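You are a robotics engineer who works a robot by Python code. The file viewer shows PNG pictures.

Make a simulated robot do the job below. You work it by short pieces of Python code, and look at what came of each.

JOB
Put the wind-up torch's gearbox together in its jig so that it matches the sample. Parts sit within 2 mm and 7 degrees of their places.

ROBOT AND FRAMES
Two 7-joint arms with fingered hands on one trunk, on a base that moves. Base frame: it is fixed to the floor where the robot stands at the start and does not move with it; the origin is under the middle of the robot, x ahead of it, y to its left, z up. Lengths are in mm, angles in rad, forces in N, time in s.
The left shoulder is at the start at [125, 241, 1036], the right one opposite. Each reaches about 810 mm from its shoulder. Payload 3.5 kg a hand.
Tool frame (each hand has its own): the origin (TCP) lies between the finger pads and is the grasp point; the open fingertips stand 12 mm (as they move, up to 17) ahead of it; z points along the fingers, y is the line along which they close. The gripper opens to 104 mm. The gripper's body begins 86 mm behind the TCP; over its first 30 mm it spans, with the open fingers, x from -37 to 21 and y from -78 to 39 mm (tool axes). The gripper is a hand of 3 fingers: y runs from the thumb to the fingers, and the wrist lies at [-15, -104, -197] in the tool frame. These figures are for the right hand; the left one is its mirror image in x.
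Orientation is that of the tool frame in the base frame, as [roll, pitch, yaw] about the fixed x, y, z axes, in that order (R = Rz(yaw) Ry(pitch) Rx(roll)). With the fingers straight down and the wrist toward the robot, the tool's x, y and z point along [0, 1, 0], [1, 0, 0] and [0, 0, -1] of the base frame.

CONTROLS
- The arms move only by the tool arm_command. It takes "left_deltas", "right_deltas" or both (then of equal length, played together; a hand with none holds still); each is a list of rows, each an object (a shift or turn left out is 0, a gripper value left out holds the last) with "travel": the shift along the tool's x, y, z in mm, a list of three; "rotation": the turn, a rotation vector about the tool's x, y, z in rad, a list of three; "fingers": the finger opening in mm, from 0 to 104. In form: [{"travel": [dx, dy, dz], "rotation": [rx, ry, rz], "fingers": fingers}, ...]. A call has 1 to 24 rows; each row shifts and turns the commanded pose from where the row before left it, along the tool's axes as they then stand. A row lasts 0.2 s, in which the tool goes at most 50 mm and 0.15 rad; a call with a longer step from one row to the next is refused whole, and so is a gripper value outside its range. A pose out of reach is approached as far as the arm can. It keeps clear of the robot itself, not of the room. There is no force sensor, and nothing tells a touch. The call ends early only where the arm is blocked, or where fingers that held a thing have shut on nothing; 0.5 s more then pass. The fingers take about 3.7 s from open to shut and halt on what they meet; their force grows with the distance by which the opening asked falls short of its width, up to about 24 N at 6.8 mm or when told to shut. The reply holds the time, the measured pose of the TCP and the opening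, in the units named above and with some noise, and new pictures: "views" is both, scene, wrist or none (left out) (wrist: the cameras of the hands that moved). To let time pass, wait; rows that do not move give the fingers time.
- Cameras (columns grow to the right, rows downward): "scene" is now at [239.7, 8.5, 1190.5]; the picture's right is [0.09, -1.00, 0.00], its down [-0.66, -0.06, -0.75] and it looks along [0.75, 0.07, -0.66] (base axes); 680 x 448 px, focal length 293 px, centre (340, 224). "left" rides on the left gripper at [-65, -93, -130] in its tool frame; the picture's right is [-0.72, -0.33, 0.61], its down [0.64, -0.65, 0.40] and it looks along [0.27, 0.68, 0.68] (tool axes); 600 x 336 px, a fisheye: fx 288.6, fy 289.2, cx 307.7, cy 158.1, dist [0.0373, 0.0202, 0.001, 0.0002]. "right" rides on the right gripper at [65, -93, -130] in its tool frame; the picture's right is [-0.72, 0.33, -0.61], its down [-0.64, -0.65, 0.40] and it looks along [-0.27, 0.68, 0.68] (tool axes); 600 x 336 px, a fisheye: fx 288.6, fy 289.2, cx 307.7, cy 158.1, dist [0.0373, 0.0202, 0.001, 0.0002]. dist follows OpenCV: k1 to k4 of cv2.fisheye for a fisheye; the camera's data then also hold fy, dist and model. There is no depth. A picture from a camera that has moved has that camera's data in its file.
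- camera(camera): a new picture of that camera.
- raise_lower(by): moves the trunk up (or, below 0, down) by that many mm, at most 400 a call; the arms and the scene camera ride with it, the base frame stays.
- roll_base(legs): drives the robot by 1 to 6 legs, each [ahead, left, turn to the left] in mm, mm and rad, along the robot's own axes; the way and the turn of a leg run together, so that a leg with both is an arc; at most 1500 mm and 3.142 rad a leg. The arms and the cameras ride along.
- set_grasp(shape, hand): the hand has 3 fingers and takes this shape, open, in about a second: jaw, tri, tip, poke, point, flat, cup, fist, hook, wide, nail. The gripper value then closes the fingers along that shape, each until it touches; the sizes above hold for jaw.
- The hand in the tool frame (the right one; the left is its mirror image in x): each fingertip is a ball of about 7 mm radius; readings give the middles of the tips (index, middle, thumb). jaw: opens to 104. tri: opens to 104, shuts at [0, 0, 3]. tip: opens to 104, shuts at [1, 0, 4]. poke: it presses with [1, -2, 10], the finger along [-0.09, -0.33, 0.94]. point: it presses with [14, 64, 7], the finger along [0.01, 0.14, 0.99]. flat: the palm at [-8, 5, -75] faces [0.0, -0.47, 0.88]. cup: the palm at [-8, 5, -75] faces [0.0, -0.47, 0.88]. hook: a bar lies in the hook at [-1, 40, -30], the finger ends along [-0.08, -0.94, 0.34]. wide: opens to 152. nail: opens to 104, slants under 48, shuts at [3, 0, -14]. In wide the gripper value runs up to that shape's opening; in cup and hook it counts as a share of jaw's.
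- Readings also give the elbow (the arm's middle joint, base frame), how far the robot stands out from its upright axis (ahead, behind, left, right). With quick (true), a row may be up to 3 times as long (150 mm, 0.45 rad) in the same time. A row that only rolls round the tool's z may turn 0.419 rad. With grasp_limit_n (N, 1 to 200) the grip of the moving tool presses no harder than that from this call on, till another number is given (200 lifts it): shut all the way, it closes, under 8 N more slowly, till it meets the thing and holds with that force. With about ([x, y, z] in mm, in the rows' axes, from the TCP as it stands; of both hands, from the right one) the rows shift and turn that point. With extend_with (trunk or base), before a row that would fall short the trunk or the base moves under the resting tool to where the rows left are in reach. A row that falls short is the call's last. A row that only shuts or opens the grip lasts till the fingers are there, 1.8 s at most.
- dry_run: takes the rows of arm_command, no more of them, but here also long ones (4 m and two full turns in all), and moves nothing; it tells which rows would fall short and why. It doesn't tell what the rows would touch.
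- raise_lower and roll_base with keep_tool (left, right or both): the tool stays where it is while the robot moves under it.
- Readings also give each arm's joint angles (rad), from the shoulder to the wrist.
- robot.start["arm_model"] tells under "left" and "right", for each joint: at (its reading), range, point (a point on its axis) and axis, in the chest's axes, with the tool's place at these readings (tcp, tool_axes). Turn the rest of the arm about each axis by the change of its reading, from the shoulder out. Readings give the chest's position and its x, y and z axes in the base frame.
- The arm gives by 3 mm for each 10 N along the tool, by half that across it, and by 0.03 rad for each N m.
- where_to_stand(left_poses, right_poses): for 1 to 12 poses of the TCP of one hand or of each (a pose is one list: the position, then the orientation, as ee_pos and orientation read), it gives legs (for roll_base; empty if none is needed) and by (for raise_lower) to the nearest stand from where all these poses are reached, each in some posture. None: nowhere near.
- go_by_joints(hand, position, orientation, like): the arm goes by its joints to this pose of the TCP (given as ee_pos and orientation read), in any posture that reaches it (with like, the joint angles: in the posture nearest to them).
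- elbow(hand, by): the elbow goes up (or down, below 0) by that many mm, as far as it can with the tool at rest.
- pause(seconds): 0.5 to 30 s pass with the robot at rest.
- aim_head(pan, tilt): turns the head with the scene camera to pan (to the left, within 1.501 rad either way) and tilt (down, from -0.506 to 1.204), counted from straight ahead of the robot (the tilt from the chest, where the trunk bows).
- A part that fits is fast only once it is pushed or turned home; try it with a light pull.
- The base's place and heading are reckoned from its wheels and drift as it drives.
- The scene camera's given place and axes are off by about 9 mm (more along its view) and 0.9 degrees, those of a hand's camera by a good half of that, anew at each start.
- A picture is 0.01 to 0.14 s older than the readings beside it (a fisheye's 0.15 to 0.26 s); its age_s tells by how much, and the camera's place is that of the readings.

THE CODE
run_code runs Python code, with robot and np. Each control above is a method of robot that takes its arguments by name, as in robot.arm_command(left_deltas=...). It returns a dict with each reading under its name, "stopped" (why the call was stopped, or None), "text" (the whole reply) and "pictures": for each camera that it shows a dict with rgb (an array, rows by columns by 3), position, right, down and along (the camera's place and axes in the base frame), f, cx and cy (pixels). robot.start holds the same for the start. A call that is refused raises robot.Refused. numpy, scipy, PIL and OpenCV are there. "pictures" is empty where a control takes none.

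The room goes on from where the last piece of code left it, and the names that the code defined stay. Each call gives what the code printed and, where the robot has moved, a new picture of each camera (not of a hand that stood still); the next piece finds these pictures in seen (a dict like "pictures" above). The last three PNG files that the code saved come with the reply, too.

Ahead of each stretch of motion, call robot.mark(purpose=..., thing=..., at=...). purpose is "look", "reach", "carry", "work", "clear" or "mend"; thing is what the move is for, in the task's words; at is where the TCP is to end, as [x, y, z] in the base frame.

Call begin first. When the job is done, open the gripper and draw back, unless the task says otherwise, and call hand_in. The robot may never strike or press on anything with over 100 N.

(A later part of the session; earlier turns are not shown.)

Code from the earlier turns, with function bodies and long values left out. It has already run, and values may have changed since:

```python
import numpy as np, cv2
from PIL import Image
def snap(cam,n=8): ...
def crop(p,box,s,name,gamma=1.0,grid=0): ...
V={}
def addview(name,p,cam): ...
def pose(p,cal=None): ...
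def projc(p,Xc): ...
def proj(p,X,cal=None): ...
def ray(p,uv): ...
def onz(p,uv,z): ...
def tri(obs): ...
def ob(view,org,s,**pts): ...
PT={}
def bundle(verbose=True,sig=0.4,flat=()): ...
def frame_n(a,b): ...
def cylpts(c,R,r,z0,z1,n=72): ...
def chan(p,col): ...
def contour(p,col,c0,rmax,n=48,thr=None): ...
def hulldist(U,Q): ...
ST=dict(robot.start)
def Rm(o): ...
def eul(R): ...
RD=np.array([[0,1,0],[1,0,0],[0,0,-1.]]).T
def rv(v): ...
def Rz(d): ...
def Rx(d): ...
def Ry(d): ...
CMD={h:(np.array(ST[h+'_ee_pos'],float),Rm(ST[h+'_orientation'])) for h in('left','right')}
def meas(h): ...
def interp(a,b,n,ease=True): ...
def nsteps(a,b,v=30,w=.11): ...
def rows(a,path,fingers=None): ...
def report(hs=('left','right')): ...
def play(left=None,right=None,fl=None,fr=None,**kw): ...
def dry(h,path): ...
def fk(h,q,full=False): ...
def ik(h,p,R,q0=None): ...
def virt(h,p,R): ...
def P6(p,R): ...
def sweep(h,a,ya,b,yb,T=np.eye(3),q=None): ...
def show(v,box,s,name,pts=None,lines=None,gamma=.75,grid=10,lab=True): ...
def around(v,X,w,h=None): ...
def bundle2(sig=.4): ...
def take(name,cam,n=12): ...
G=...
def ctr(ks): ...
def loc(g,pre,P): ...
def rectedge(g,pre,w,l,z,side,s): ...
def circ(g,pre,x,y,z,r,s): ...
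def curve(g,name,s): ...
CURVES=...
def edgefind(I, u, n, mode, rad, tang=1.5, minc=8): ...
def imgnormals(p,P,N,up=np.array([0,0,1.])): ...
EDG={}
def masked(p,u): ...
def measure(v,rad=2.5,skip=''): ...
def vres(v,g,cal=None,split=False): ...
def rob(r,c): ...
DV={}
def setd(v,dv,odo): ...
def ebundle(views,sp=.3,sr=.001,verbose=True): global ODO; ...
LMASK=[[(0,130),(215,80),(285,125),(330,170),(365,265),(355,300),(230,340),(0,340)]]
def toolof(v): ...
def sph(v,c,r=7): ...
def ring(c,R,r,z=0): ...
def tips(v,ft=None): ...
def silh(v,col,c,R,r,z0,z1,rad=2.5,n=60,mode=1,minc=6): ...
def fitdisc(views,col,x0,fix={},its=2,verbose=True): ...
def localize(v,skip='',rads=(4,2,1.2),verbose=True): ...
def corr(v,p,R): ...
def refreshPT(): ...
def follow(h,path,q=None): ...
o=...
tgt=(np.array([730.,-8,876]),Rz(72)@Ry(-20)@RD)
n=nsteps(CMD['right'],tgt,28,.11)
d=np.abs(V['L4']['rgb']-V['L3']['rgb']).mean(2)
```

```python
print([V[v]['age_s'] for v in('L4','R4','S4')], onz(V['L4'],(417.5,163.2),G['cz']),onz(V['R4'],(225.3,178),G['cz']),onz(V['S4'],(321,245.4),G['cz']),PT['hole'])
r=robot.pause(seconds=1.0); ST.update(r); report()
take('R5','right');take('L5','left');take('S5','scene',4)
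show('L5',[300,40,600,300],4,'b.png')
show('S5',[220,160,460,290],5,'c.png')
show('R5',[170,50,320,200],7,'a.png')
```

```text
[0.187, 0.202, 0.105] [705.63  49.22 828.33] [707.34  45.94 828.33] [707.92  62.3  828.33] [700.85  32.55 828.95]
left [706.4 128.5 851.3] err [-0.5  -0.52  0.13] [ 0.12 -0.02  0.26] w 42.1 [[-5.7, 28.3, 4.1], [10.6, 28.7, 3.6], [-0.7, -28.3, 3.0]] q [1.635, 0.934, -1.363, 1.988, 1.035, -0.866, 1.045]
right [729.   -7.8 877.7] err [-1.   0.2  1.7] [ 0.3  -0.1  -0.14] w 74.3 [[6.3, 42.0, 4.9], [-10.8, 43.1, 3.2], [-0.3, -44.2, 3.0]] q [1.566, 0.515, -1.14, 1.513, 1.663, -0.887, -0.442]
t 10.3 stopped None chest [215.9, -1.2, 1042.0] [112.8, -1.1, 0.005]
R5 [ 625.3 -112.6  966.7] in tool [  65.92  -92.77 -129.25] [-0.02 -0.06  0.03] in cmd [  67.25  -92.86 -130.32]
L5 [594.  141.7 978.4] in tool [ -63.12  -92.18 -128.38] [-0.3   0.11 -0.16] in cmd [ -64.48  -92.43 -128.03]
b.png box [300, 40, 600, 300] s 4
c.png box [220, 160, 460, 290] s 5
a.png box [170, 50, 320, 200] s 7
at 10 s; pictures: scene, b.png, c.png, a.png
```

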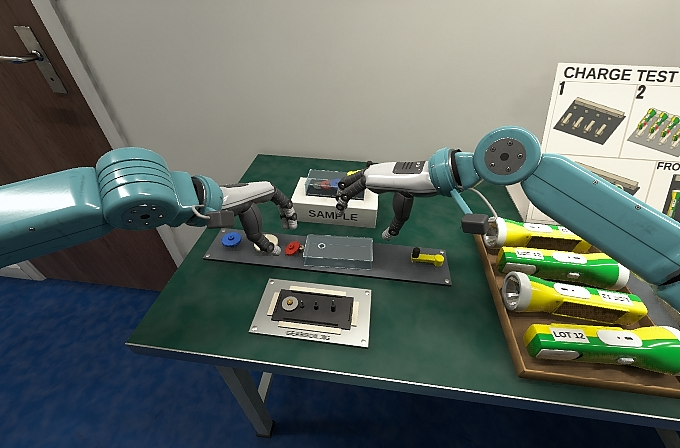

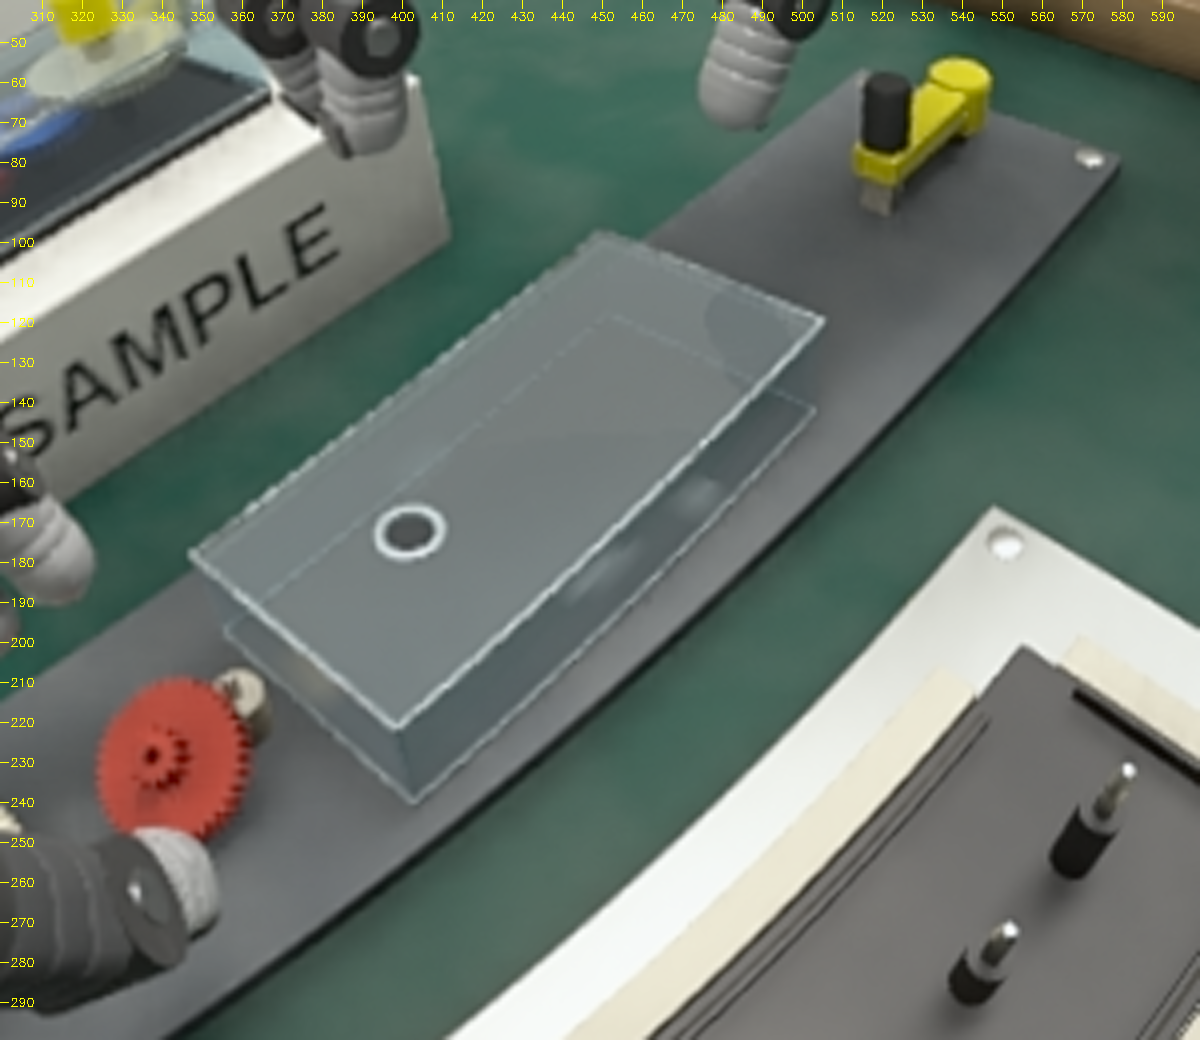

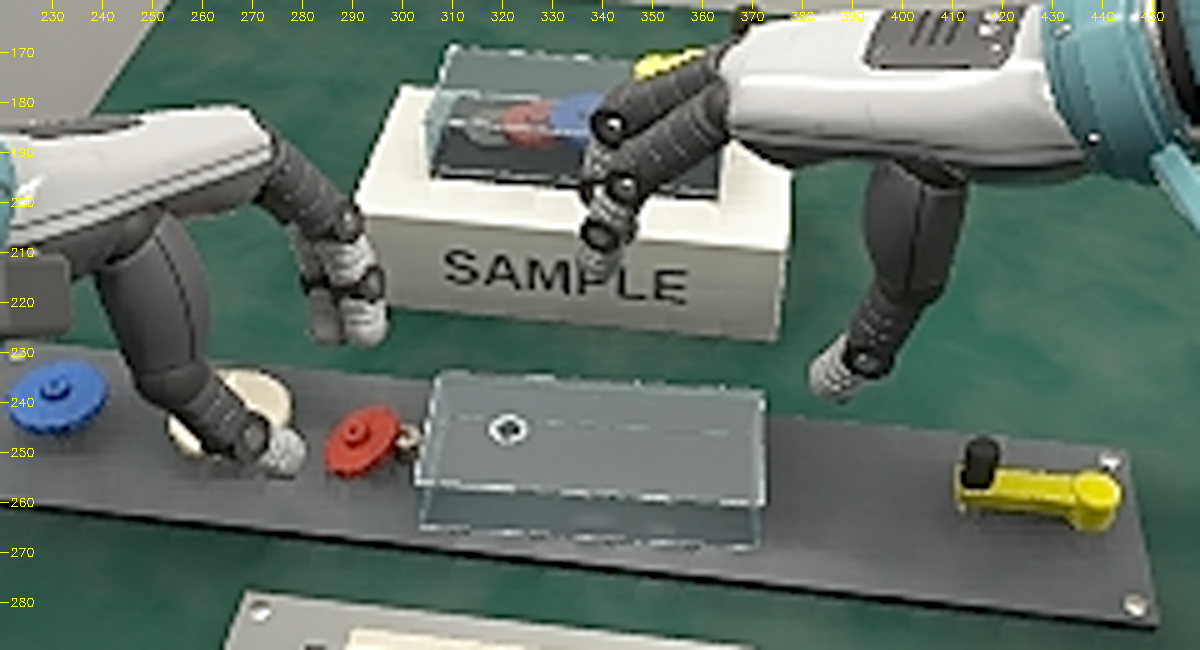

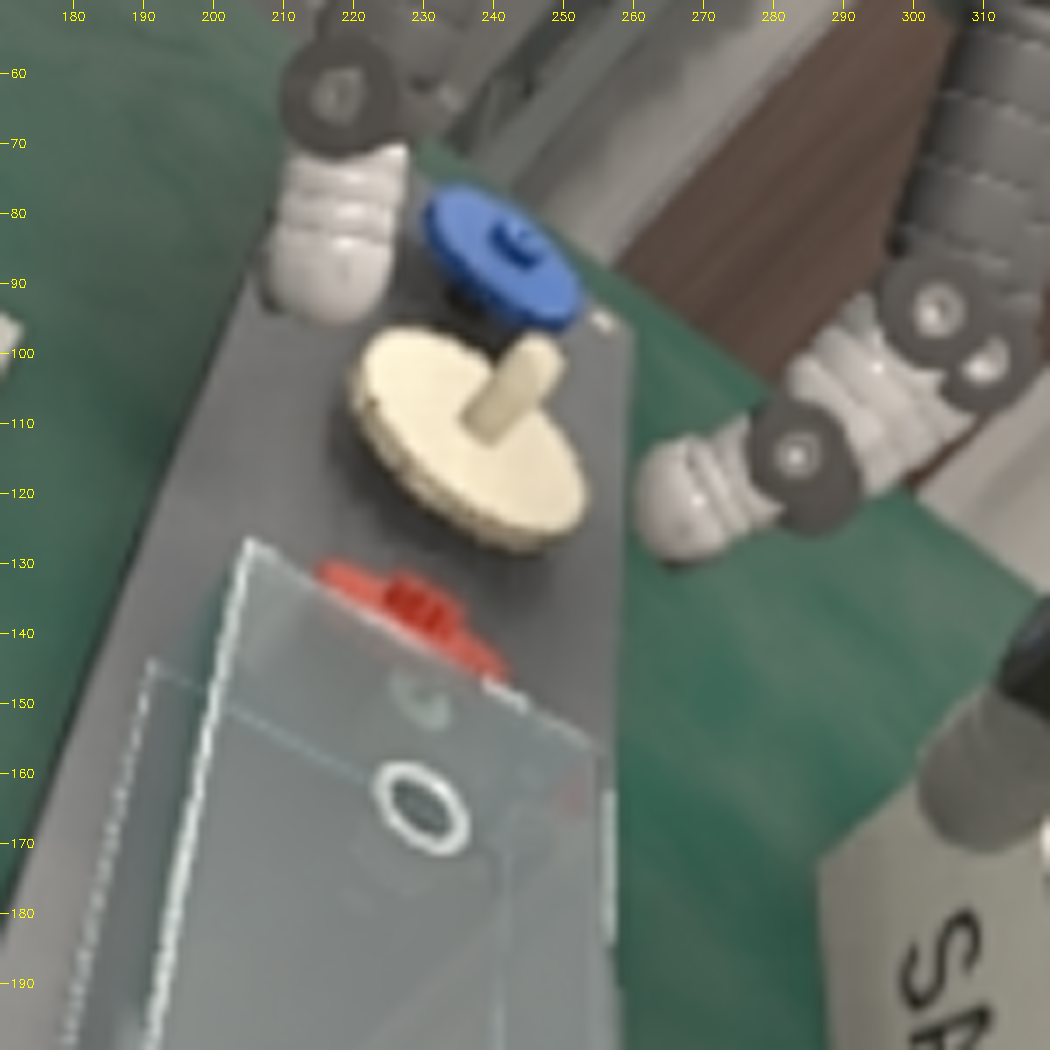

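```python
G.update(cx2=708.8,cy2=33.,cyaw2=1.0)
_curve=curve
def gv(p,g):
    c=p.get('cov')
    if c: g=dict(g); g['cx'],g['cy'],g['cyaw']=g['cx'+c],g['cy'+c],g['cyaw'+c]
    return g
def measure(v,rad=2.5,skip=''):
    p=V[v]; I=p['rgb'].mean(2); E={}; cpos=pose(p)[1]; g=gv(p,G)
    for name,n in CURVES.items():
        if name[0] in skip+p.get('skip','') or name in p.get('skipn',()): continue
        s=np.linspace(-.93,.93,n) if len(name)>1 else np.linspace(-1,1,n,endpoint=False)
        P,N=curve(g,name,s); U,nn=imgnormals(p,P,N); mode={'b':-1,'c':0,'h':0}.get(name[0],1); out=[]
        for si,Pi,Ni,u,ni in zip(s,P,N,U,nn):
            d=cpos-Pi; side=(d@Ni)/d[2]
            if masked(p,u): continue
            if name[0] in'jtb' and side>.05 and name not in('jN','tN'): continue
            q=edgefind(I,u,ni,mode,rad,tang=1.5 if len(name)>1 else .7,minc=5)
            if q is not None: out.append(np.r_[si,q,ni])
        if len(out)>2: E[name]=np.array(out)
    EDG[v]=E
_vres=vres
def vres(v,g,cal=None,split=False): return _vres(v,gv(V[v],g),cal,split)
RMASK=[[(600,130),(385,78),(315,125),(298,160),(318,185),(330,235),(245,268),(245,300),(370,305),(600,340)]]
for v in('R5','L5','S5'): V[v]['cov']='2'
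V['R5']['mask']=RMASK+[[(205,0),(335,0),(325,110),(265,135),(205,100)],[(203,125),(262,150),(265,300),(240,300)]]
V['L5']['mask']=LMASK+[[(350,0),(410,0),(405,82),(360,82)],[(470,0),(520,0),(495,75),(470,75)],[(345,178),(450,95),(470,103),(360,190)]]
V['S5']['mask']=V['S3']['mask']+[[(330,140),(680,140),(680,260),(420,245),(378,245),(330,220)]]
for v in('R5','L5','S5'): localize(v,'ch',rads=(6,3,1.5)); V[v]['skip']=''
VIEWS=['S0','R0','L0','S1','R1','L1','L2c','L3','R5','L5','S5']
for it,rad in enumerate((2.5,1.5)):
    for v in VIEWS: measure(v,rad)
    ebundle(VIEWS,sp=.7,sr=.002,verbose=it==1)
refreshPT()
show('R5',[190,50,320,160],8,'a.png',lines=[sph('R5',c) for c in tips('L5')])
show('L5',[260,0,520,290],4,'b.png',lines=[sph('L5',c) for c in list(tips('L5'))+list(tips('R5'))])
show('R5',[50,60,150,160],10,'c.png',{k:PT[k] for k in['P1','P2','P3','M']},gamma=.6)
```

```text
R5 d [-2.76  0.06 -0.53] [ 0.1   0.13 -0.15] mad 0.07 {'jN': (17, -0.0), 'jF': (24, -0.07), 'jL': (14, 0.03), 'bN': (18, 0.0), 'bL': (9, 1.08), 'tN': (27, -0.05), 'tF': (5, -0.29), 'm': (20, -0.04)}
   tool [725.63  -7.56 877.66] minus cmd [-4.37  0.44  1.66] [ 0.37  0.1  -0.28]
L5 d [-0.71 -0.4   0.38] [ 0.07 -0.09 -0.08] mad 0.05 {'jF': (24, -0.03), 'jR': (6, -0.13), 'bN': (4, 0.24), 'bF': (18, 0.06), 'bR': (5, 0.18), 'tN': (32, -0.0), 'tF': (11, 0.05), 'tR': (5, 0.04), 'sN': (11, 0.08), 'm': (8, 0.05)}
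   tool [706.46 129.29 850.51] minus cmd [-0.44  0.27 -0.67] [0.16 0.23 0.31]
S5 d [-0.19 -0.22  0.27] [ 0.03  0.03 -0.02] mad 0.08 {'jN': (24, -0.03), 'jF': (24, -0.02), 'jL': (14, -0.04), 'jR': (14, -0.05), 'bF': (18, 0.01), 'bL': (9, 0.01), 'bR': (9, -0.16), 'tN': (41, 0.02), 'tF': (7, 0.08), 'tR': (8, 0.05), 'sN': (6, -0.07), 'm': (20, -0.07)}
jx=598.96(0.84) jy=61.34(0.81) jyaw=-2.51(0.14) jz=804.21(1.82) jw=47.42(0.13) jl=84.41(0.23) bz=807.82(1.81) bw=27.73(0.09) bl=58.61(0.17) mx=0.06(0.05) my=35.98(0.11) mz=813.61(1.80) mr=11.91(0.06) tx=714.01(0.88) ty=56.31(0.90) tyaw=-2.52(0.14) tz=804.01(1.82) tw=39.71(0.12) tl=214.64(0.58) sx=821.41(35.30) sy=51.66(1.88) syaw=-2.57(0.16) sz=847.16(1.74) sw=22.17(35.33) sl=84.67(0.24) cx=703.69(0.86) cy=3.99(0.83) cyaw=1.44(0.15) cz=828.32(1.77) cw=26.74(0.09) cl=57.88(0.16) hx=0.28(0.08) hy=29.51(0.11) hr=5.26(0.05) eL=0.22(0.03) eR=0.24(0.03) eS=0.18(0.03) cx2=709.56(0.87) cy2=33.56(0.85) cyaw2=0.54(0.15)
{'scene': (array([ 4.02, -7.51,  2.05]), array([-0.1 ,  0.59, -0.16])), 'left': (array([-0.48, -0.93,  5.16]), array([-0.25, -0.45,  0.  ])), 'right': (array([0.53, 1.55, 9.4 ]), array([-0.4 ,  0.55,  0.01]))} [ 2.1  -0.13 -0.  ]
S0 [ 0.25 -0.07  0.05] [-0.03  0.   -0.01] mad 0.1 {'jN': 0.09, 'jF': 0.03, 'jL': -0.03, 'jR': 0.1, 'bF': 0.02, 'bL': -0.01, 'bR': -0.12, 'tN': -0.0, 'tF': -0.04, 'tL': 0.02, 'tR': 0.01, 'sN': -0.05, 'sL': -0.01, 'sR': -0.04, 'cN': -0.19, 'cF': -0.26, 'cL': -0.13, 'cR': -0.1, 'm': -0.04, 'h': -0.07}
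R0 [-0.39 -0.27  0.67] [-0.01 -0.02 -0.07] mad 0.06 {'jN': 0.06, 'jF': 0.06, 'jL': -0.03, 'bF': -0.11, 'bL': -0.06, 'tN': -0.04, 'tF': 0.03, 'tR': -0.06, 'sN': 0.04, 'sR': 0.0, 'cN': -0.12, 'cF': -0.27, 'cL': -0.03, 'cR': -0.11, 'm': -0.07, 'h': -0.1}
L0 [0.14 0.34 0.21] [0.04 0.05 0.1 ] mad 0.06 {'jN': 0.08, 'jF': 0.02, 'jR': 0.01, 'bF': -0.07, 'bR': -0.08, 'tN': -0.06, 'tF': 0.01, 'tL': -0.0, 'sN': -0.02, 'sL': -0.09, 'sR': -0.08, 'cN': -0.06, 'cF': -0.28, 'cL': -0.08, 'cR': -0.15, 'm': -0.04, 'h': 0.01}
S1 [-0.01  0.15 -0.1 ] [-0.02  0.   -0.01] mad 0.09 {'jN': -0.05, 'jF': 0.01, 'jL': -0.03, 'jR': 0.0, 'bF': -0.08, 'bL': 0.04, 'bR': -0.18, 'tN': 0.03, 'tF': -0.03, 'tL': 0.08, 'tR': -0.0, 'sN': -0.01, 'sL': 0.0, 'sR': 0.14, 'cN': -0.12, 'cF': -0.11, 'cL': -0.08, 'cR': 0.0, 'm': -0.01, 'h': -0.06}
R1 [ 0.71 -0.21 -0.52] [-0.04  0.    0.06] mad 0.04 {'jN': 0.0, 'jF': -0.03, 'jL': 0.01, 'bF': -0.05, 'bL': -0.04, 'tN': -0.05, 'tF': -0.03, 'tL': -0.06, 'tR': -0.0, 'sN': -0.01, 'sL': 0.08, 'sR': -0.01, 'cN': -0.02, 'cF': 0.05, 'cL': 0.01, 'cR': 0.07, 'm': -0.05, 'h': 0.03}
L1 [ 0.06  0.49 -0.3 ] [-0.07  0.02  0.03] mad 0.06 {'jN': 0.0, 'jF': -0.06, 'jR': -0.01, 'bF': -0.06, 'bR': 0.09, 'tN': -0.07, 'tF': -0.05, 'tL': 0.02, 'tR': -0.03, 'sN': -0.06, 'sL': -0.11, 'sR': -0.11, 'cN': -0.02, 'cF': 0.03, 'cL': -0.08, 'cR': -0.05, 'm': 0.06, 'h': -0.16}
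L2c [ 0.42  0.19 -0.8 ] [-0.06 -0.01  0.13] mad 0.08 {'jN': -0.07, 'jF': 0.07, 'jL': 0.04, 'jR': 0.02, 'bF': 0.07, 'bL': 0.04, 'bR': 0.18, 'tN': 0.15, 'tF': 0.04, 'tR': 0.06, 'sN': 0.01, 'sL': 0.1, 'sR': 0.01, 'cN': 0.03, 'cF': 0.05, 'cL': 0.03, 'cR': 0.09, 'm': 0.07, 'h': -0.0}
L3 [-0.29 -0.32  0.83] [ 0.08 -0.07 -0.09] mad 0.07 {'jF': 0.02, 'jR': -0.08, 'bN': 0.1, 'bF': 0.06, 'bR': 0.13, 'tN': 0.03, 'tF': -0.01, 'tR': -0.0, 'sN': 0.06, 'sR': 0.01, 'cN': 0.1, 'cF': 0.25, 'cL': 0.11, 'cR': 0.03, 'm': 0.16, 'h': 0.09}
R5 [-0.3   0.08 -0.41] [-0.01  0.   -0.08] mad 0.08 {'jN': -0.04, 'jF': -0.04, 'jL': 0.03, 'bN': -0.01, 'bL': 1.09, 'tN': -0.05, 'tF': -0.09, 'cN': 0.06, 'cR': 0.06, 'm': -0.01}
L5 [-0.47 -0.24  0.24] [ 0.05 -0.1  -0.05] mad 0.06 {'jF': 0.0, 'jR': -0.09, 'bN': 0.11, 'bF': 0.07, 'bR': 0.18, 'tN': 0.06, 'tF': 0.06, 'tR': 0.08, 'sN': 0.05, 'cN': 0.01, 'cL': 0.05, 'cR': -0.12, 'm': 0.11, 'h': 0.07}
S5 [-0.13 -0.15  0.15] [0.02 0.   0.  ] mad 0.1 {'jN': -0.01, 'jF': -0.01, 'jL': -0.02, 'jR': -0.01, 'bF': 0.0, 'bL': 0.03, 'bR': -0.13, 'tN': 0.02, 'tF': 0.12, 'tR': 0.05, 'sN': -0.09, 'cN': -0.17, 'cF': -0.73, 'cL': -0.15, 'cR': -0.12, 'm': -0.06, 'h': -0.05}
a.png box [190, 50, 320, 160] s 8
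b.png box [260, 0, 520, 290] s 4
c.png box [50, 60, 150, 160] s 10
at 10 s; pictures: a.png, b.png, c.png
```

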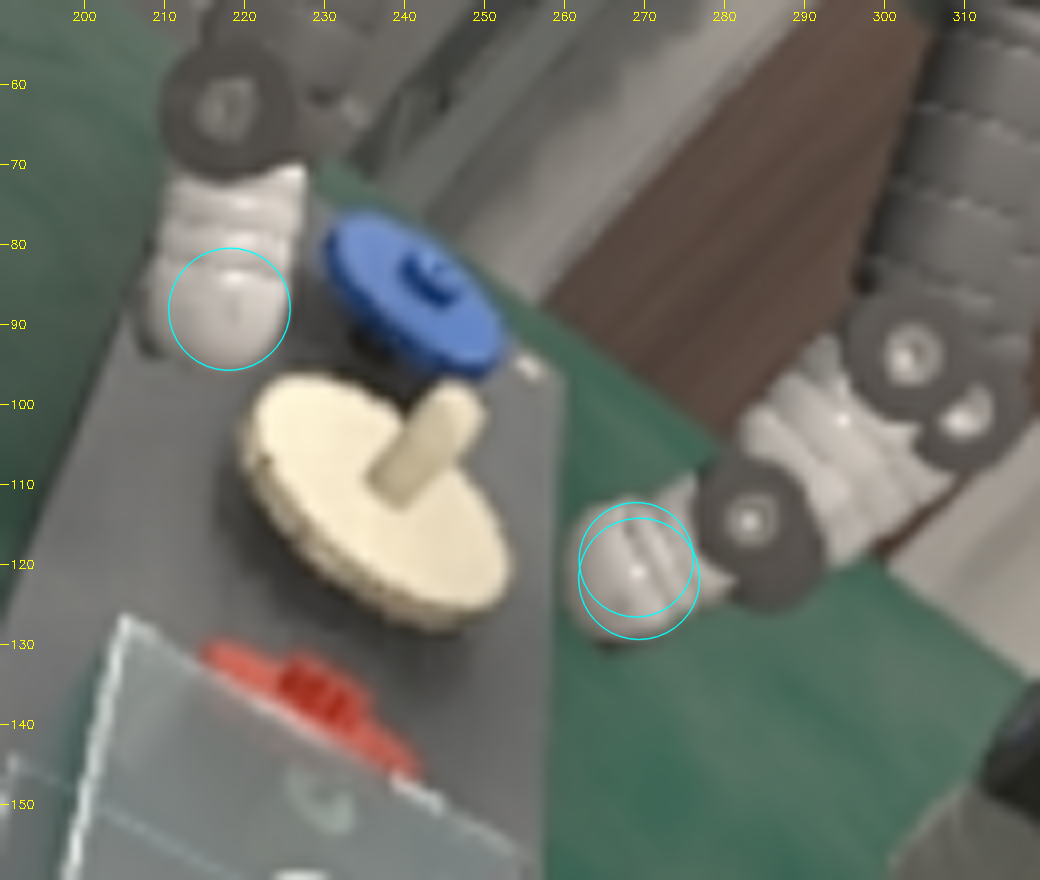

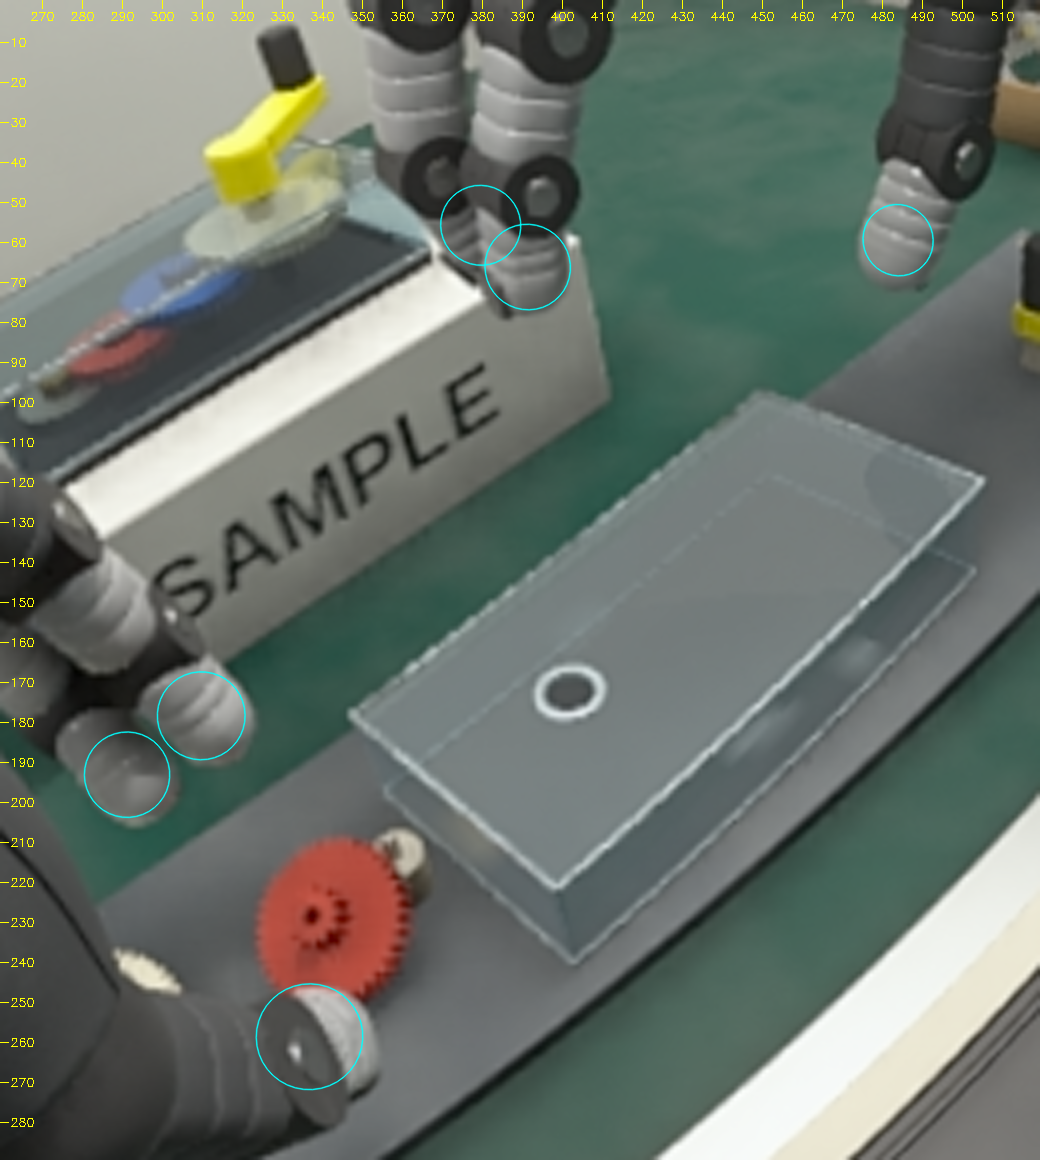

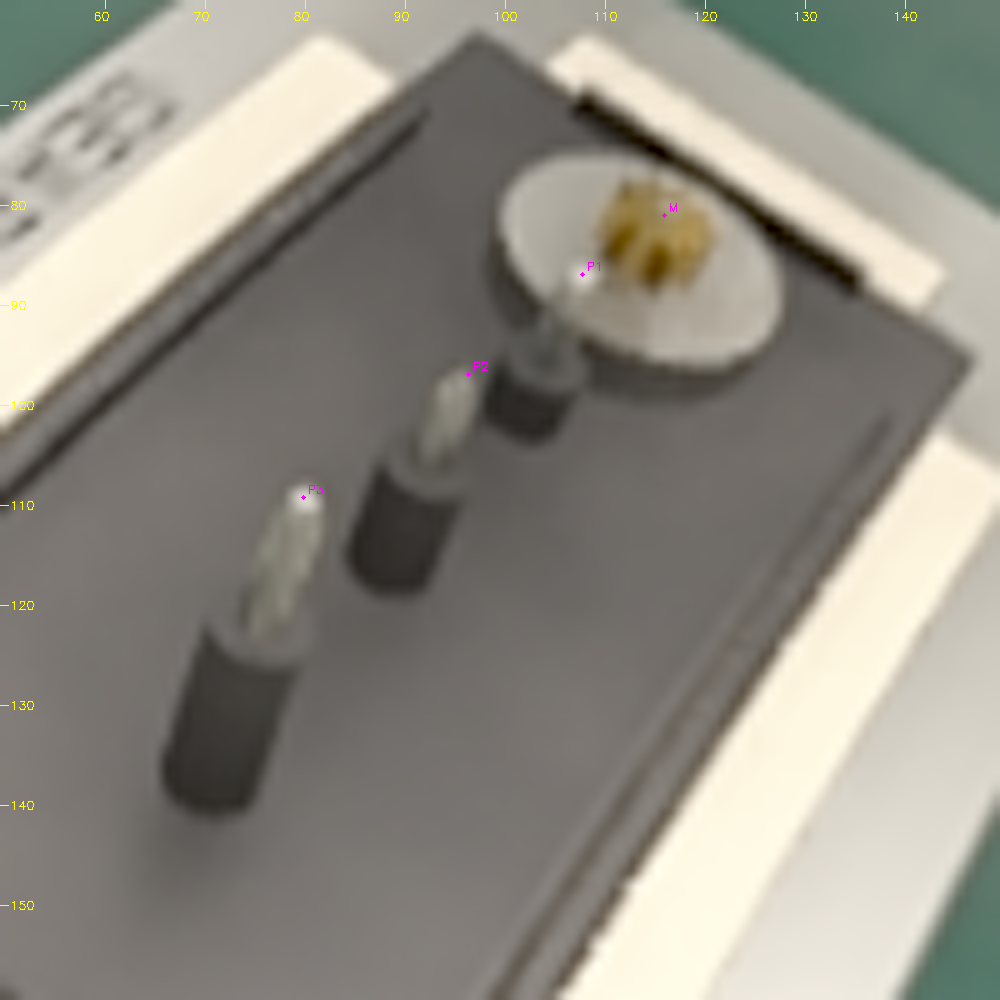

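```python
V['R5']['skipn']=('bL',); localize('R5',rads=(1.5,))
DV['R4']=DV['R5'].copy(); V['R4']['mask']=V['R5']['mask']; V['R4']['skipn']=('bL',); localize('R4','ch')
def J(x,y,z): return loc(G,'j',[x,y,z])[0]
def toJ(P): return (np.array(P)-[G['jx'],G['jy'],0])@Rz(G['jyaw'])
print({k:toJ(PT[k]) for k in['M','P1','P2','P3']})
PIN={'red':(17.6,814.1,823),'blue':(-4.0,818.3,827.2),'white':(-29.6,822.4,834)}
I3=np.eye(3)
def pinlines():
    L=[]
    for y,zb,zt in PIN.values():
        L+=[ring(J(0,y,G['bz']),I3,3.2),ring(J(0,y,zb),I3,3.2),ring(J(0,y,zb),I3,1.5),ring(J(0,y,zt),I3,.7)]
    return L
RED=fitdisc(['S1','R1','L1','L2c','L3','L5'],'red',[713.8,116.6,812,-.39,-.05,14.8,3,0],{6:3,7:0})
def gearlines(x,rp=5.2,hp=4,t=3):
    R=frame_n(*x[3:5]); return [ring(x[:3],R,r,z) for r,z in((x[5],t/2),(x[5],-t/2),(rp,t/2+hp),(1.7,t/2+hp))]
a=show('R5',[55,70,130,150],8,None,lines=pinlines(),gamma=.6); b=show('L5',[505,225,595,330],6,None,lines=pinlines(),gamma=.6); c=show('L2c',[415,150,495,230],8,None,lines=pinlines(),gamma=.6)
def tile(ims,name):
    H=max(i.shape[0] for i in ims); Image.fromarray(np.concatenate([np.pad(i,((0,H-i.shape[0]),(0,4),(0,0))) for i in ims],1)).save(name)
tile([a,b,c],'a.png')
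tile([show(v,around(v,RED[:3],w),s,None,lines=gearlines(RED)) for v,w,s in(('L5',27,12),('R4',20,16),('L2c',20,16))],'b.png')
tile([show(v,around(v,PT['Wtop']-[0,0,9],w),s,None,gamma=2.5) for v,w,s in(('R5',14,20),('R3',10,28),('S1',10,28))],'c.png')
```

```text
R5 d [-0.29  0.08 -0.43] [-0.    0.01 -0.08] mad 0.07 {'jN': (17, -0.03), 'jF': (24, -0.04), 'jL': (14, 0.04), 'bN': (18, -0.01), 'tN': (27, -0.04), 'tF': (5, -0.09), 'cN': (15, 0.06), 'cR': (5, 0.06), 'm': (20, -0.02)}
   tool [728.16  -7.57 877.8 ] minus cmd [-1.84  0.43  1.8 ] [ 0.27 -0.02 -0.21]
R4 d [-0.44  0.55 -0.23] [-0.01  0.15 -0.08] mad 0.06 {'jN': (17, -0.03), 'jF': (24, -0.03), 'jL': (14, 0.08), 'bN': (17, 0.01), 'tN': (27, -0.02), 'tF': (5, -0.06), 'm': (20, -0.01)}
   tool [727.73  -7.24 877.96] minus cmd [-2.27  0.76  1.96] [ 0.32  0.11 -0.11]
{'M': array([  0.02,  36.11, 817.83]), 'P1': array([ -0.03,  17.48, 822.75]), 'P2': array([  0.19,  -3.97, 826.89]), 'P3': array([ -0.18, -29.4 , 833.45])}
red [714.3  117.59 812.81  -0.44  -0.01  14.43   3.     0.  ] tilt [-25.06  -0.67] rms 0.26 280 sd [0.11 0.04 0.13 0.01 0.01 0.04]
None box [55, 70, 130, 150] s 8
None box [505, 225, 595, 330] s 6
None box [415, 150, 495, 230] s 8
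None box [314, 203, 368, 257] s 12
None box [208, 119, 248, 159] s 16
None box [316, 128, 356, 168] s 16
None box [228, 90, 256, 118] s 20
None box [81, 32, 101, 52] s 28
None box [254, 228, 274, 248] s 28
at 10 s; pictures: a.png, b.png, c.png
```

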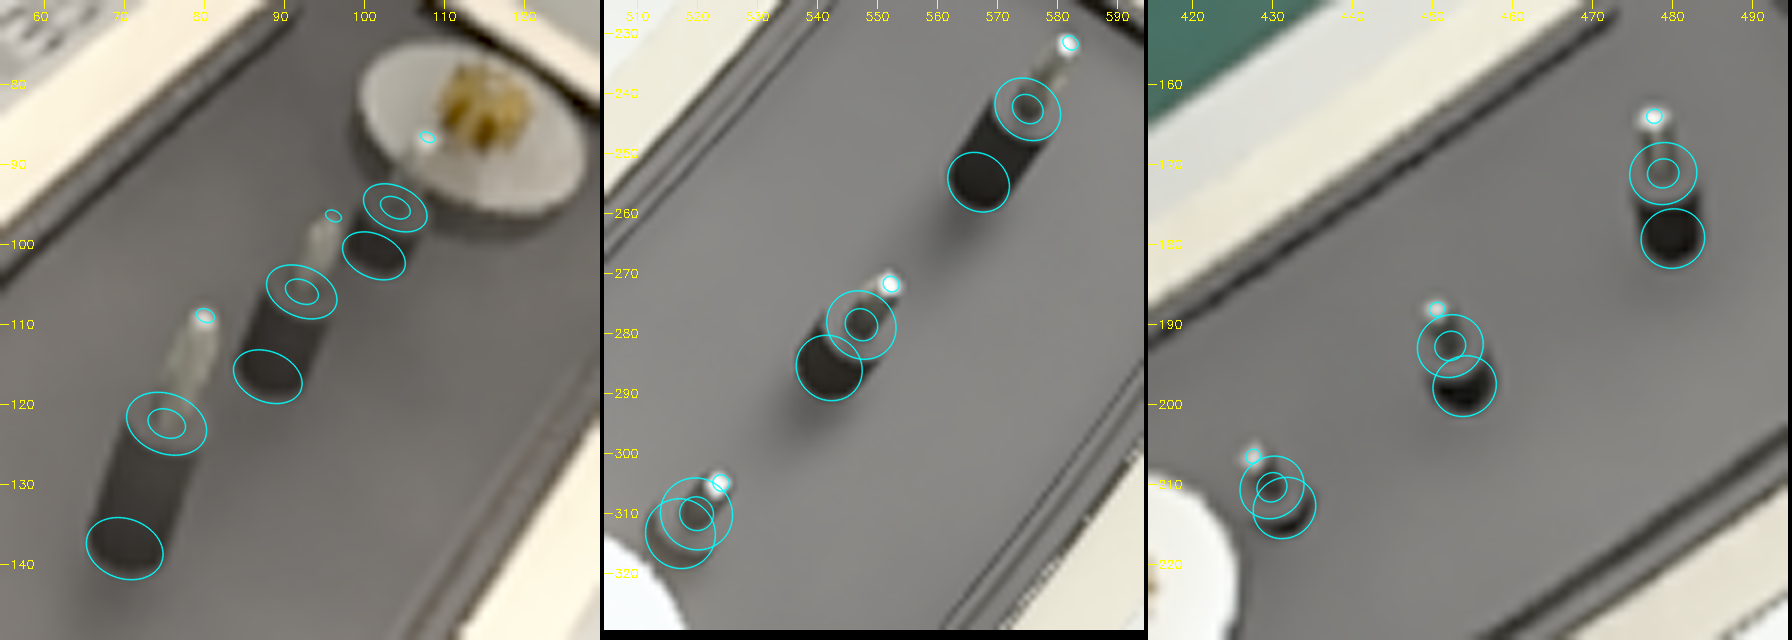

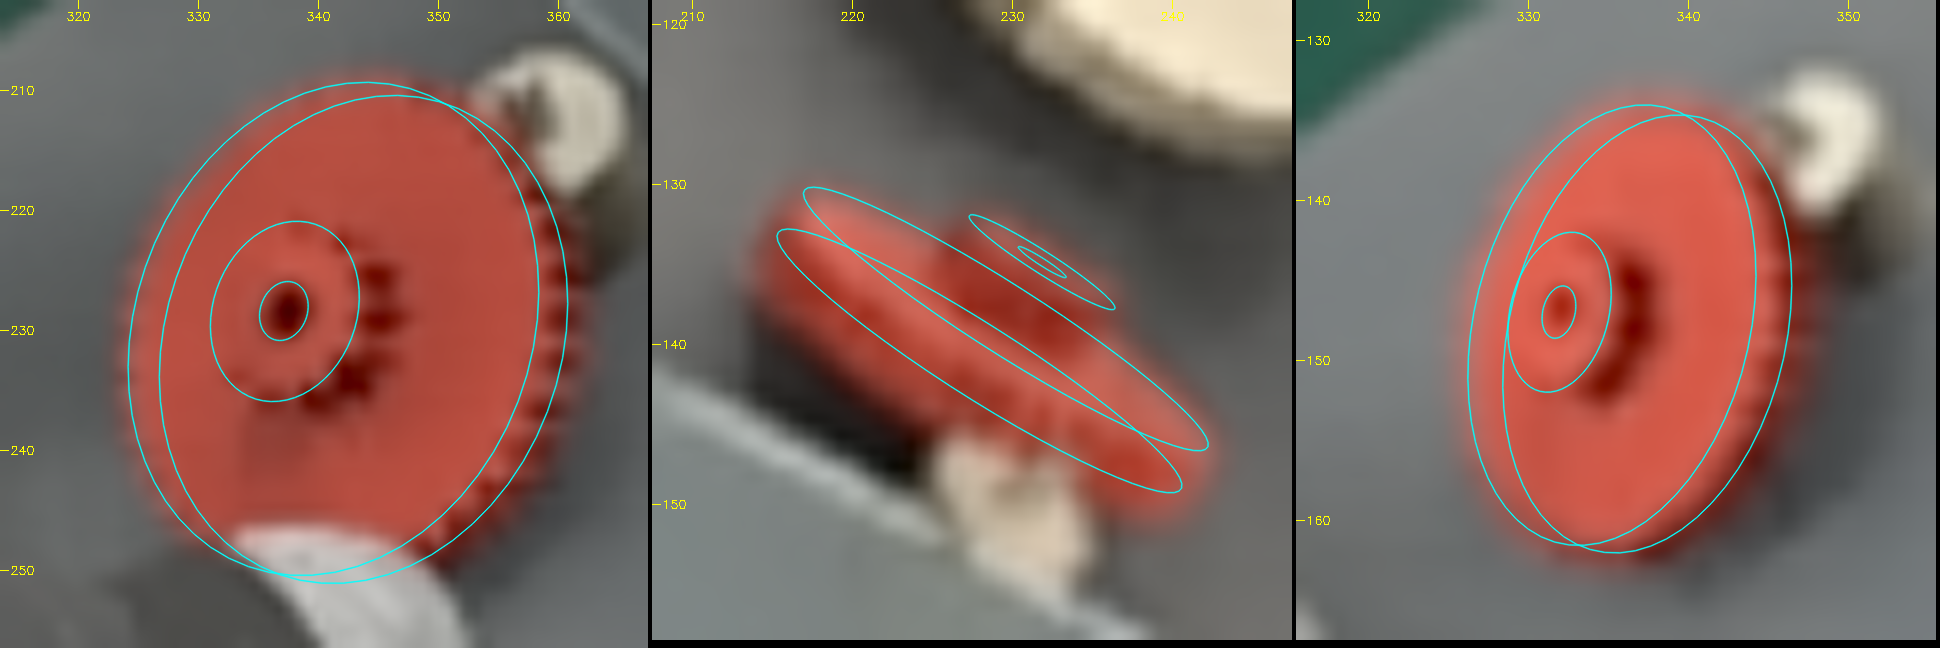

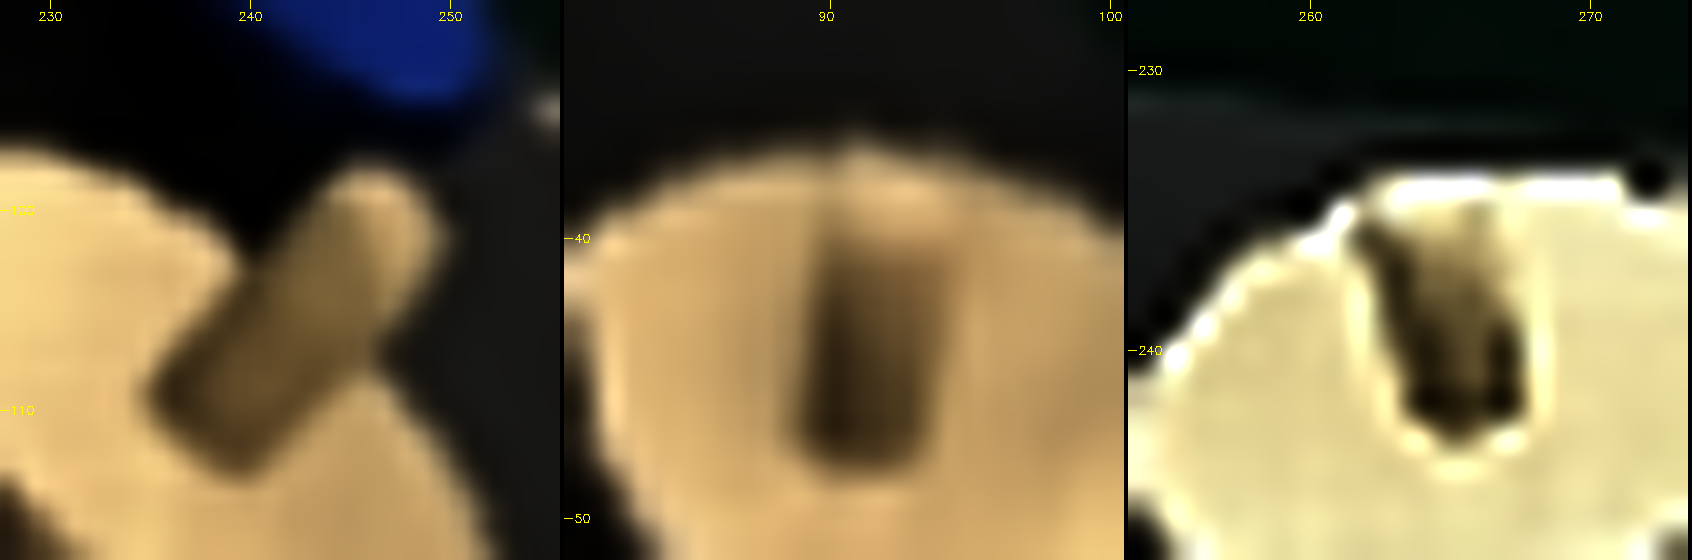

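```python
V['R4']['mask']=RMASK+[[(222,144),(237,146),(238,160),(222,160)],[(225,128),(240,135),(238,141),(224,135)]]
for v,m in(('L5',[(350,205),(370,205),(370,224),(358,222)]),('L3',[(350,205),(370,205),(370,224),(358,222)]),('L2c',[(341,130),(357,130),(357,144),(345,144)])): V[v]['mask']=V[v]['mask']+[m]
m5,m3=V['L5']['mask'],V['L3']['mask']
TH=[(300,246),(345,243),(360,265),(340,290),(290,290)]
V['L5']['mask']=[m5[-1],TH];V['L3']['mask']=[m3[-1],TH]
RED=fitdisc(['R1','L1','L2c','L3','L5','R4'],'red',RED,{7:0})
V['L5']['mask'],V['L3']['mask']=m5,m3
Rred=frame_n(np.radians(-24.5),np.radians(-1.5)); cred=np.array([714.2,117.5,812.4])
for yaw in(-15,-12,-8):
    Rg=Rred@Rz(yaw)@RD; pg=cred-Rg@[2.2,.6,5.3]
    print(yaw,pg,'\n open',(np.array([[-5.7,26.3,4.1],[10.6,26.7,3.6],[-.7,-26.3,3]])@Rg.T+pg).tolist().__repr__()[:0],(np.array([[-5.7,26.3,4.1],[10.6,26.7,3.6],[-.7,-26.3,3]])@Rg.T+pg).ravel(),'\n shut',(np.array([[-5.7,20.5,4.1],[10.6,20.5,3.6],[-.7,-21.7,3]])@Rg.T+pg).ravel())
```

```text
red [714.69 117.47 812.23  -0.4   -0.03  14.59   2.45   0.  ] tilt [-22.74  -1.53] rms 0.31 299 sd [0.07 0.05 0.1  0.01 0.01 0.06 0.29]
-15 [712.91 117.9  818.01] 
 open  [736.86 105.13 819.99 741.54 119.59 814.08 687.44 122.09 812.09] 
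 shut [731.27 106.46 819.23 735.56 121.02 813.26 691.87 121.03 812.69]
-12 [713.01 117.85 818.04] 
 open  [737.59 106.23 819.51 741.44 120.89 813.48 687.25 120.81 812.67] 
 shut [731.92 107.3  818.86 735.38 122.03 812.79 691.74 119.97 813.18]
-8 [713.15 117.79 818.07] 
 open  [738.45 107.76 818.84 741.19 122.62 812.69 687.11 119.1  813.44] 
 shut [732.71 108.46 818.36 735.06 123.37 812.18 691.66 118.54 813.83]
at 10 s; pictures: none, as the robot has not moved
```

```python
Rred=frame_n(np.radians(-23.5),np.radians(-1.5)); cred=np.array([714.4,117.5,812.3])
Rg=Rred@Rz(-12)@RD; pg=cred-Rg@[2.2,.6,5.1]
tgt=corr('L5',pg,Rg); mid=(tgt[0]+Rred[:,2]*14,tgt[1])
robot.mark(purpose='reach',thing='red gear',at=[float(x) for x in pg])
r=play(left=interp(CMD['left'],mid,2,False)+interp(mid,tgt,3)+[tgt],fl=39)
def look(n,lmask=None,rmask=[],skip='',scene=False):
    take('L%s'%n,'left');take('R%s'%n,'right')
    l,r='L%s'%n,'R%s'%n
    V[l]['cov']=V[r]['cov']='2'
    V[l]['mask']=(LMASK if lmask is None else lmask)+handmask(l,'right')
    V[r]['mask']=RMASK+rmask+handmask(r,'left'); V[r]['skipn']=('bL',)
    localize(l,skip);localize(r,skip)
    if scene: take('S%s'%n,'scene',4)
def handmask(v,h):
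    p,R=meas(h); ft=np.array(ST[h+'_fingertips']); out=[]; p_=V[v]; sg=1 if h=='right' else -1
    parts=[[(ft[0],11),(ft[1],11),(ft[0]+[0,22,-35],16),(ft[1]+[0,22,-35],16),([0,40,-80],26)],[(ft[2],12),(ft[2]+[0,-10,-30],16),([0,-35,-90],26)],[([0,30,-85],30),([-15*sg,-104,-197],60),([65*sg,-93,-130],30)]]
    Rc,t=pose(p_)
    for part in parts:
        P=np.concatenate([sph(v,R@np.array(c,float)+p,r) for c,r in part]); P=P[((P-t)@Rc)[:,2]>5]
        if len(P)>3: out.append(cv2.convexHull(proj(p_,P).astype(np.float32))[:,0].tolist())
    return out
look(6,rmask=[[(203,125),(262,150),(265,300),(240,300)]])
RED[:3]=cred;RED[3:5]=np.radians([-23.5,-1.5])
tile([show(v,around(v,cred,w),s,None,lines=gearlines(RED)+[sph(v,c) for c in tips('L6')]) for v,w,s in(('L6',60,7),('R6',42,10))],'a.png')
t,R=toolof('L6'); print('gear in tool',R.T@(cred-t),tips('L6'))
```

```text
left [713.6 118.4 821.9] err [0.22 1.18 3.35] [-0.12 -0.13 -0.35] w 38.7 [[-6.2, 26.1, 3.9], [11.2, 26.6, 4.0], [-1.5, -26.4, 3.7]] q [1.576, 0.881, -1.374, 1.93, 0.983, -0.843, 1.093]
t 12.0 stopped None chest [215.4, -1.2, 1042.1] [112.8, -1.1, 0.005]
L6 [604.3 131.2 953.8] in tool [ -64.39  -93.84 -128.67] [-0.28 -0.19 -0.1 ] in cmd [ -63.68  -93.91 -132.34]
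R6 [ 624.9 -112.5  966.8] in tool [  65.95  -92.72 -129.13] [-0.02 -0.05  0.02] in cmd [  67.66  -92.86 -130.42]
L6 d [ 0.64 -0.65 -0.49] [ 0.08 -0.07 -0.01] mad 0.09 {'jF': (23, -0.08), 'jR': (4, -0.05), 'bF': (14, 0.08), 'tN': (28, 0.05), 'tF': (11, 0.07), 'tR': (4, 0.14), 'sN': (14, 0.11), 'cN': (16, 0.03), 'cF': (13, 0.4), 'cL': (8, 0.03), 'cR': (7, -0.09), 'h': (10, -0.08)}
   tool [713.46 119.13 821.03] minus cmd [0.08 1.92 2.49] [ 0.11 -0.06 -0.07]
R6 d [-0.3  -0.02 -0.45] [ 0.   -0.02 -0.09] mad 0.07 {'jN': (17, -0.03), 'jF': (24, -0.03), 'jL': (14, 0.05), 'bN': (14, 0.01), 'tN': (20, -0.05), 'tF': (8, -0.22), 'cN': (15, 0.03), 'cR': (5, 0.1), 'm': (20, -0.08)}
   tool [727.84  -7.58 877.97] minus cmd [-2.16  0.42  1.97] [ 0.28 -0.07 -0.22]
None box [260, 162, 380, 282] s 7
None box [186, 97, 270, 181] s 10
gear in tool [2.1  0.25 8.68] [[737.64 107.   822.78]
 [741.98 122.46 816.06]
 [687.49 121.39 815.25]]
at 12 s; pictures: scene, left, a.png
```

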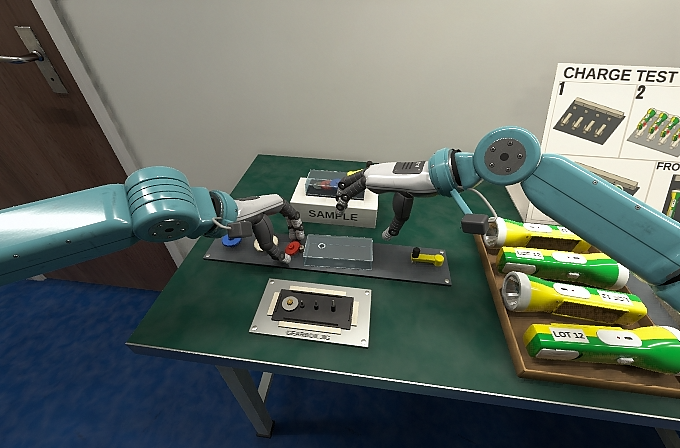

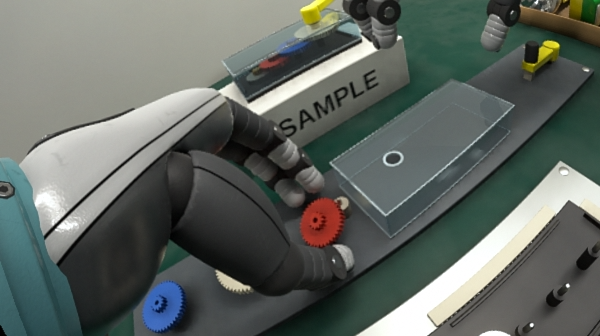

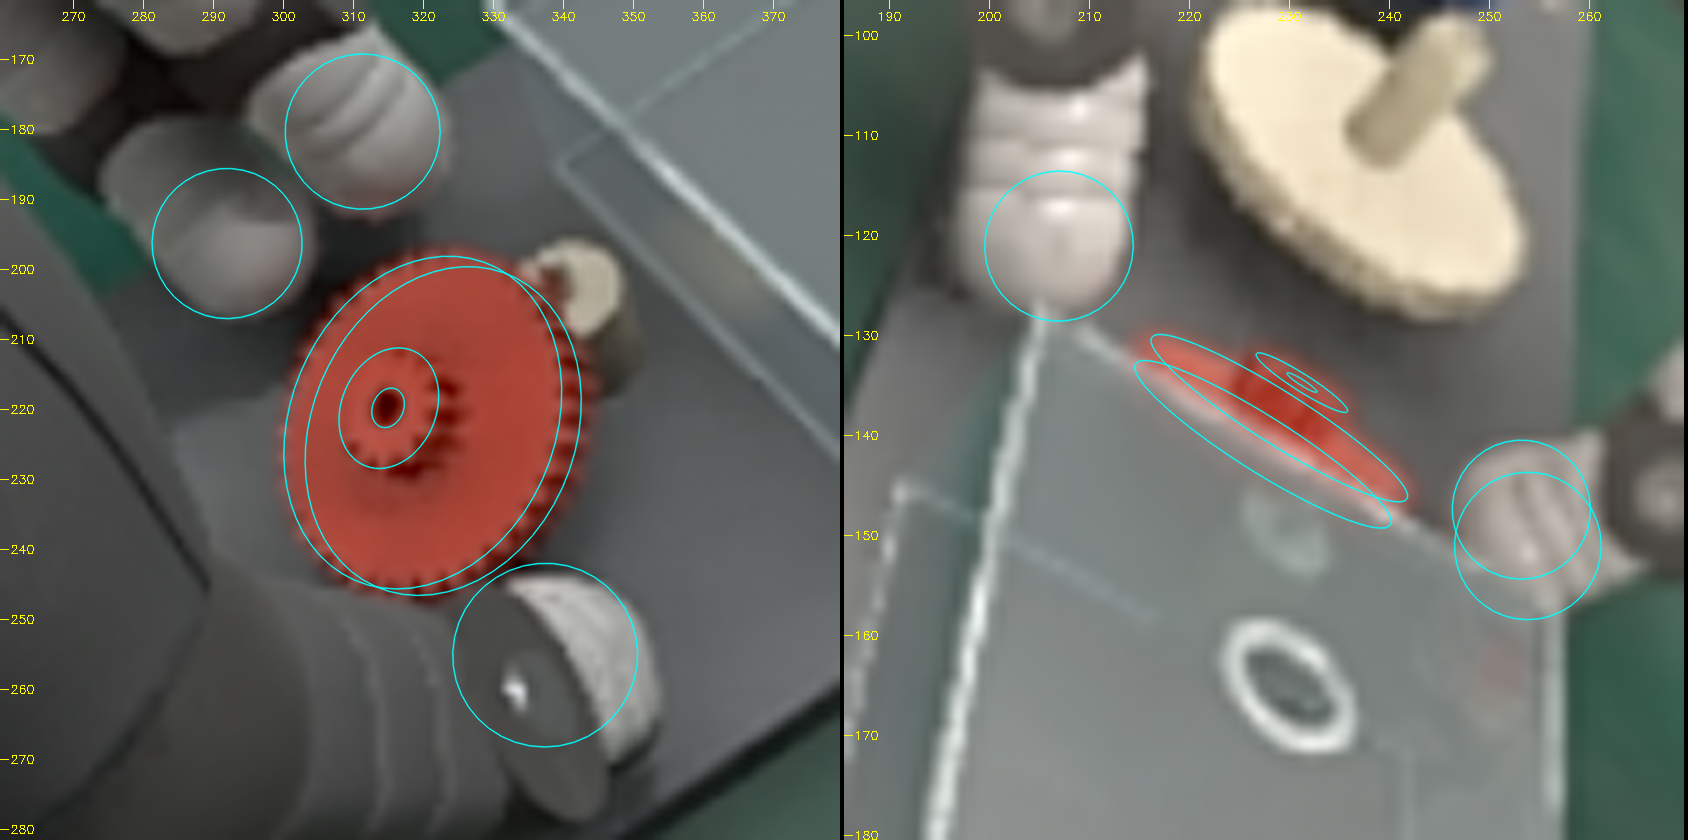

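```python
def give(st=None,h='left'):
    st=st or ST; keep={k:ST[k] for k in('chest axes','chest position')}
    ST.update({k:st[k] for k in keep}); P,Q=fk(h,st[h+'_joint angles']); ST.update(keep)
    R=Rm(st[h+'_orientation']); return R.T@(np.array(st[h+'_ee_pos'])-P),P
for v in('L2','L2c','L3','L4','L5','L6'):
    st=V[v]['st']; c=V[v]['cmd']; g=give(st)
    print(v,'meas-fk',g[0],'fk-cmd',c[1].T@(g[1]-c[0]),'meas-cmd',c[1].T@(st['left_ee_pos']-c[0]))
print(dry('left',[CMD['left']]))
take('S6','scene',4)
tile([show('R6',[185,95,225,140],16,None,gamma=.6),show('S6',[265,230,310,275],16,None,gamma=.6),show('L6',[310,235,365,295],12,None,gamma=.5)],'a.png')
```

```text
L2 meas-fk [ 0.39 -1.47 -0.07] fk-cmd [-0.46 -0.25  1.36] meas-cmd [-0.07 -1.72  1.29]
L2c meas-fk [ 0.83 -1.26  0.04] fk-cmd [-1.12 -0.05  1.08] meas-cmd [-0.29 -1.32  1.12]
L3 meas-fk [-0.01  0.59 -0.5 ] fk-cmd [-0.67 -0.71  0.61] meas-cmd [-0.68 -0.12  0.11]
L4 meas-fk [ 0.11  0.78 -1.14] fk-cmd [-1.12 -1.11  1.12] meas-cmd [-1.01 -0.33 -0.02]
L5 meas-fk [ 0.24  0.69 -1.05] fk-cmd [-0.89 -1.03  1.11] meas-cmd [-0.65 -0.34  0.06]
L6 meas-fk [ 1.14  1.1  -0.87] fk-cmd [-1.33 -0.75 -2.67] meas-cmd [-0.19  0.36 -3.54]
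every row is in reach
left fingertips at the last pose, as now bent (base frame): [[737.0, 105.0, 821.0], [742.0, 120.0, 814.0], [687.0, 120.0, 814.0]]
None box [185, 95, 225, 140] s 16
None box [265, 230, 310, 275] s 16
None box [310, 235, 365, 295] s 12
at 12 s; pictures: scene
```

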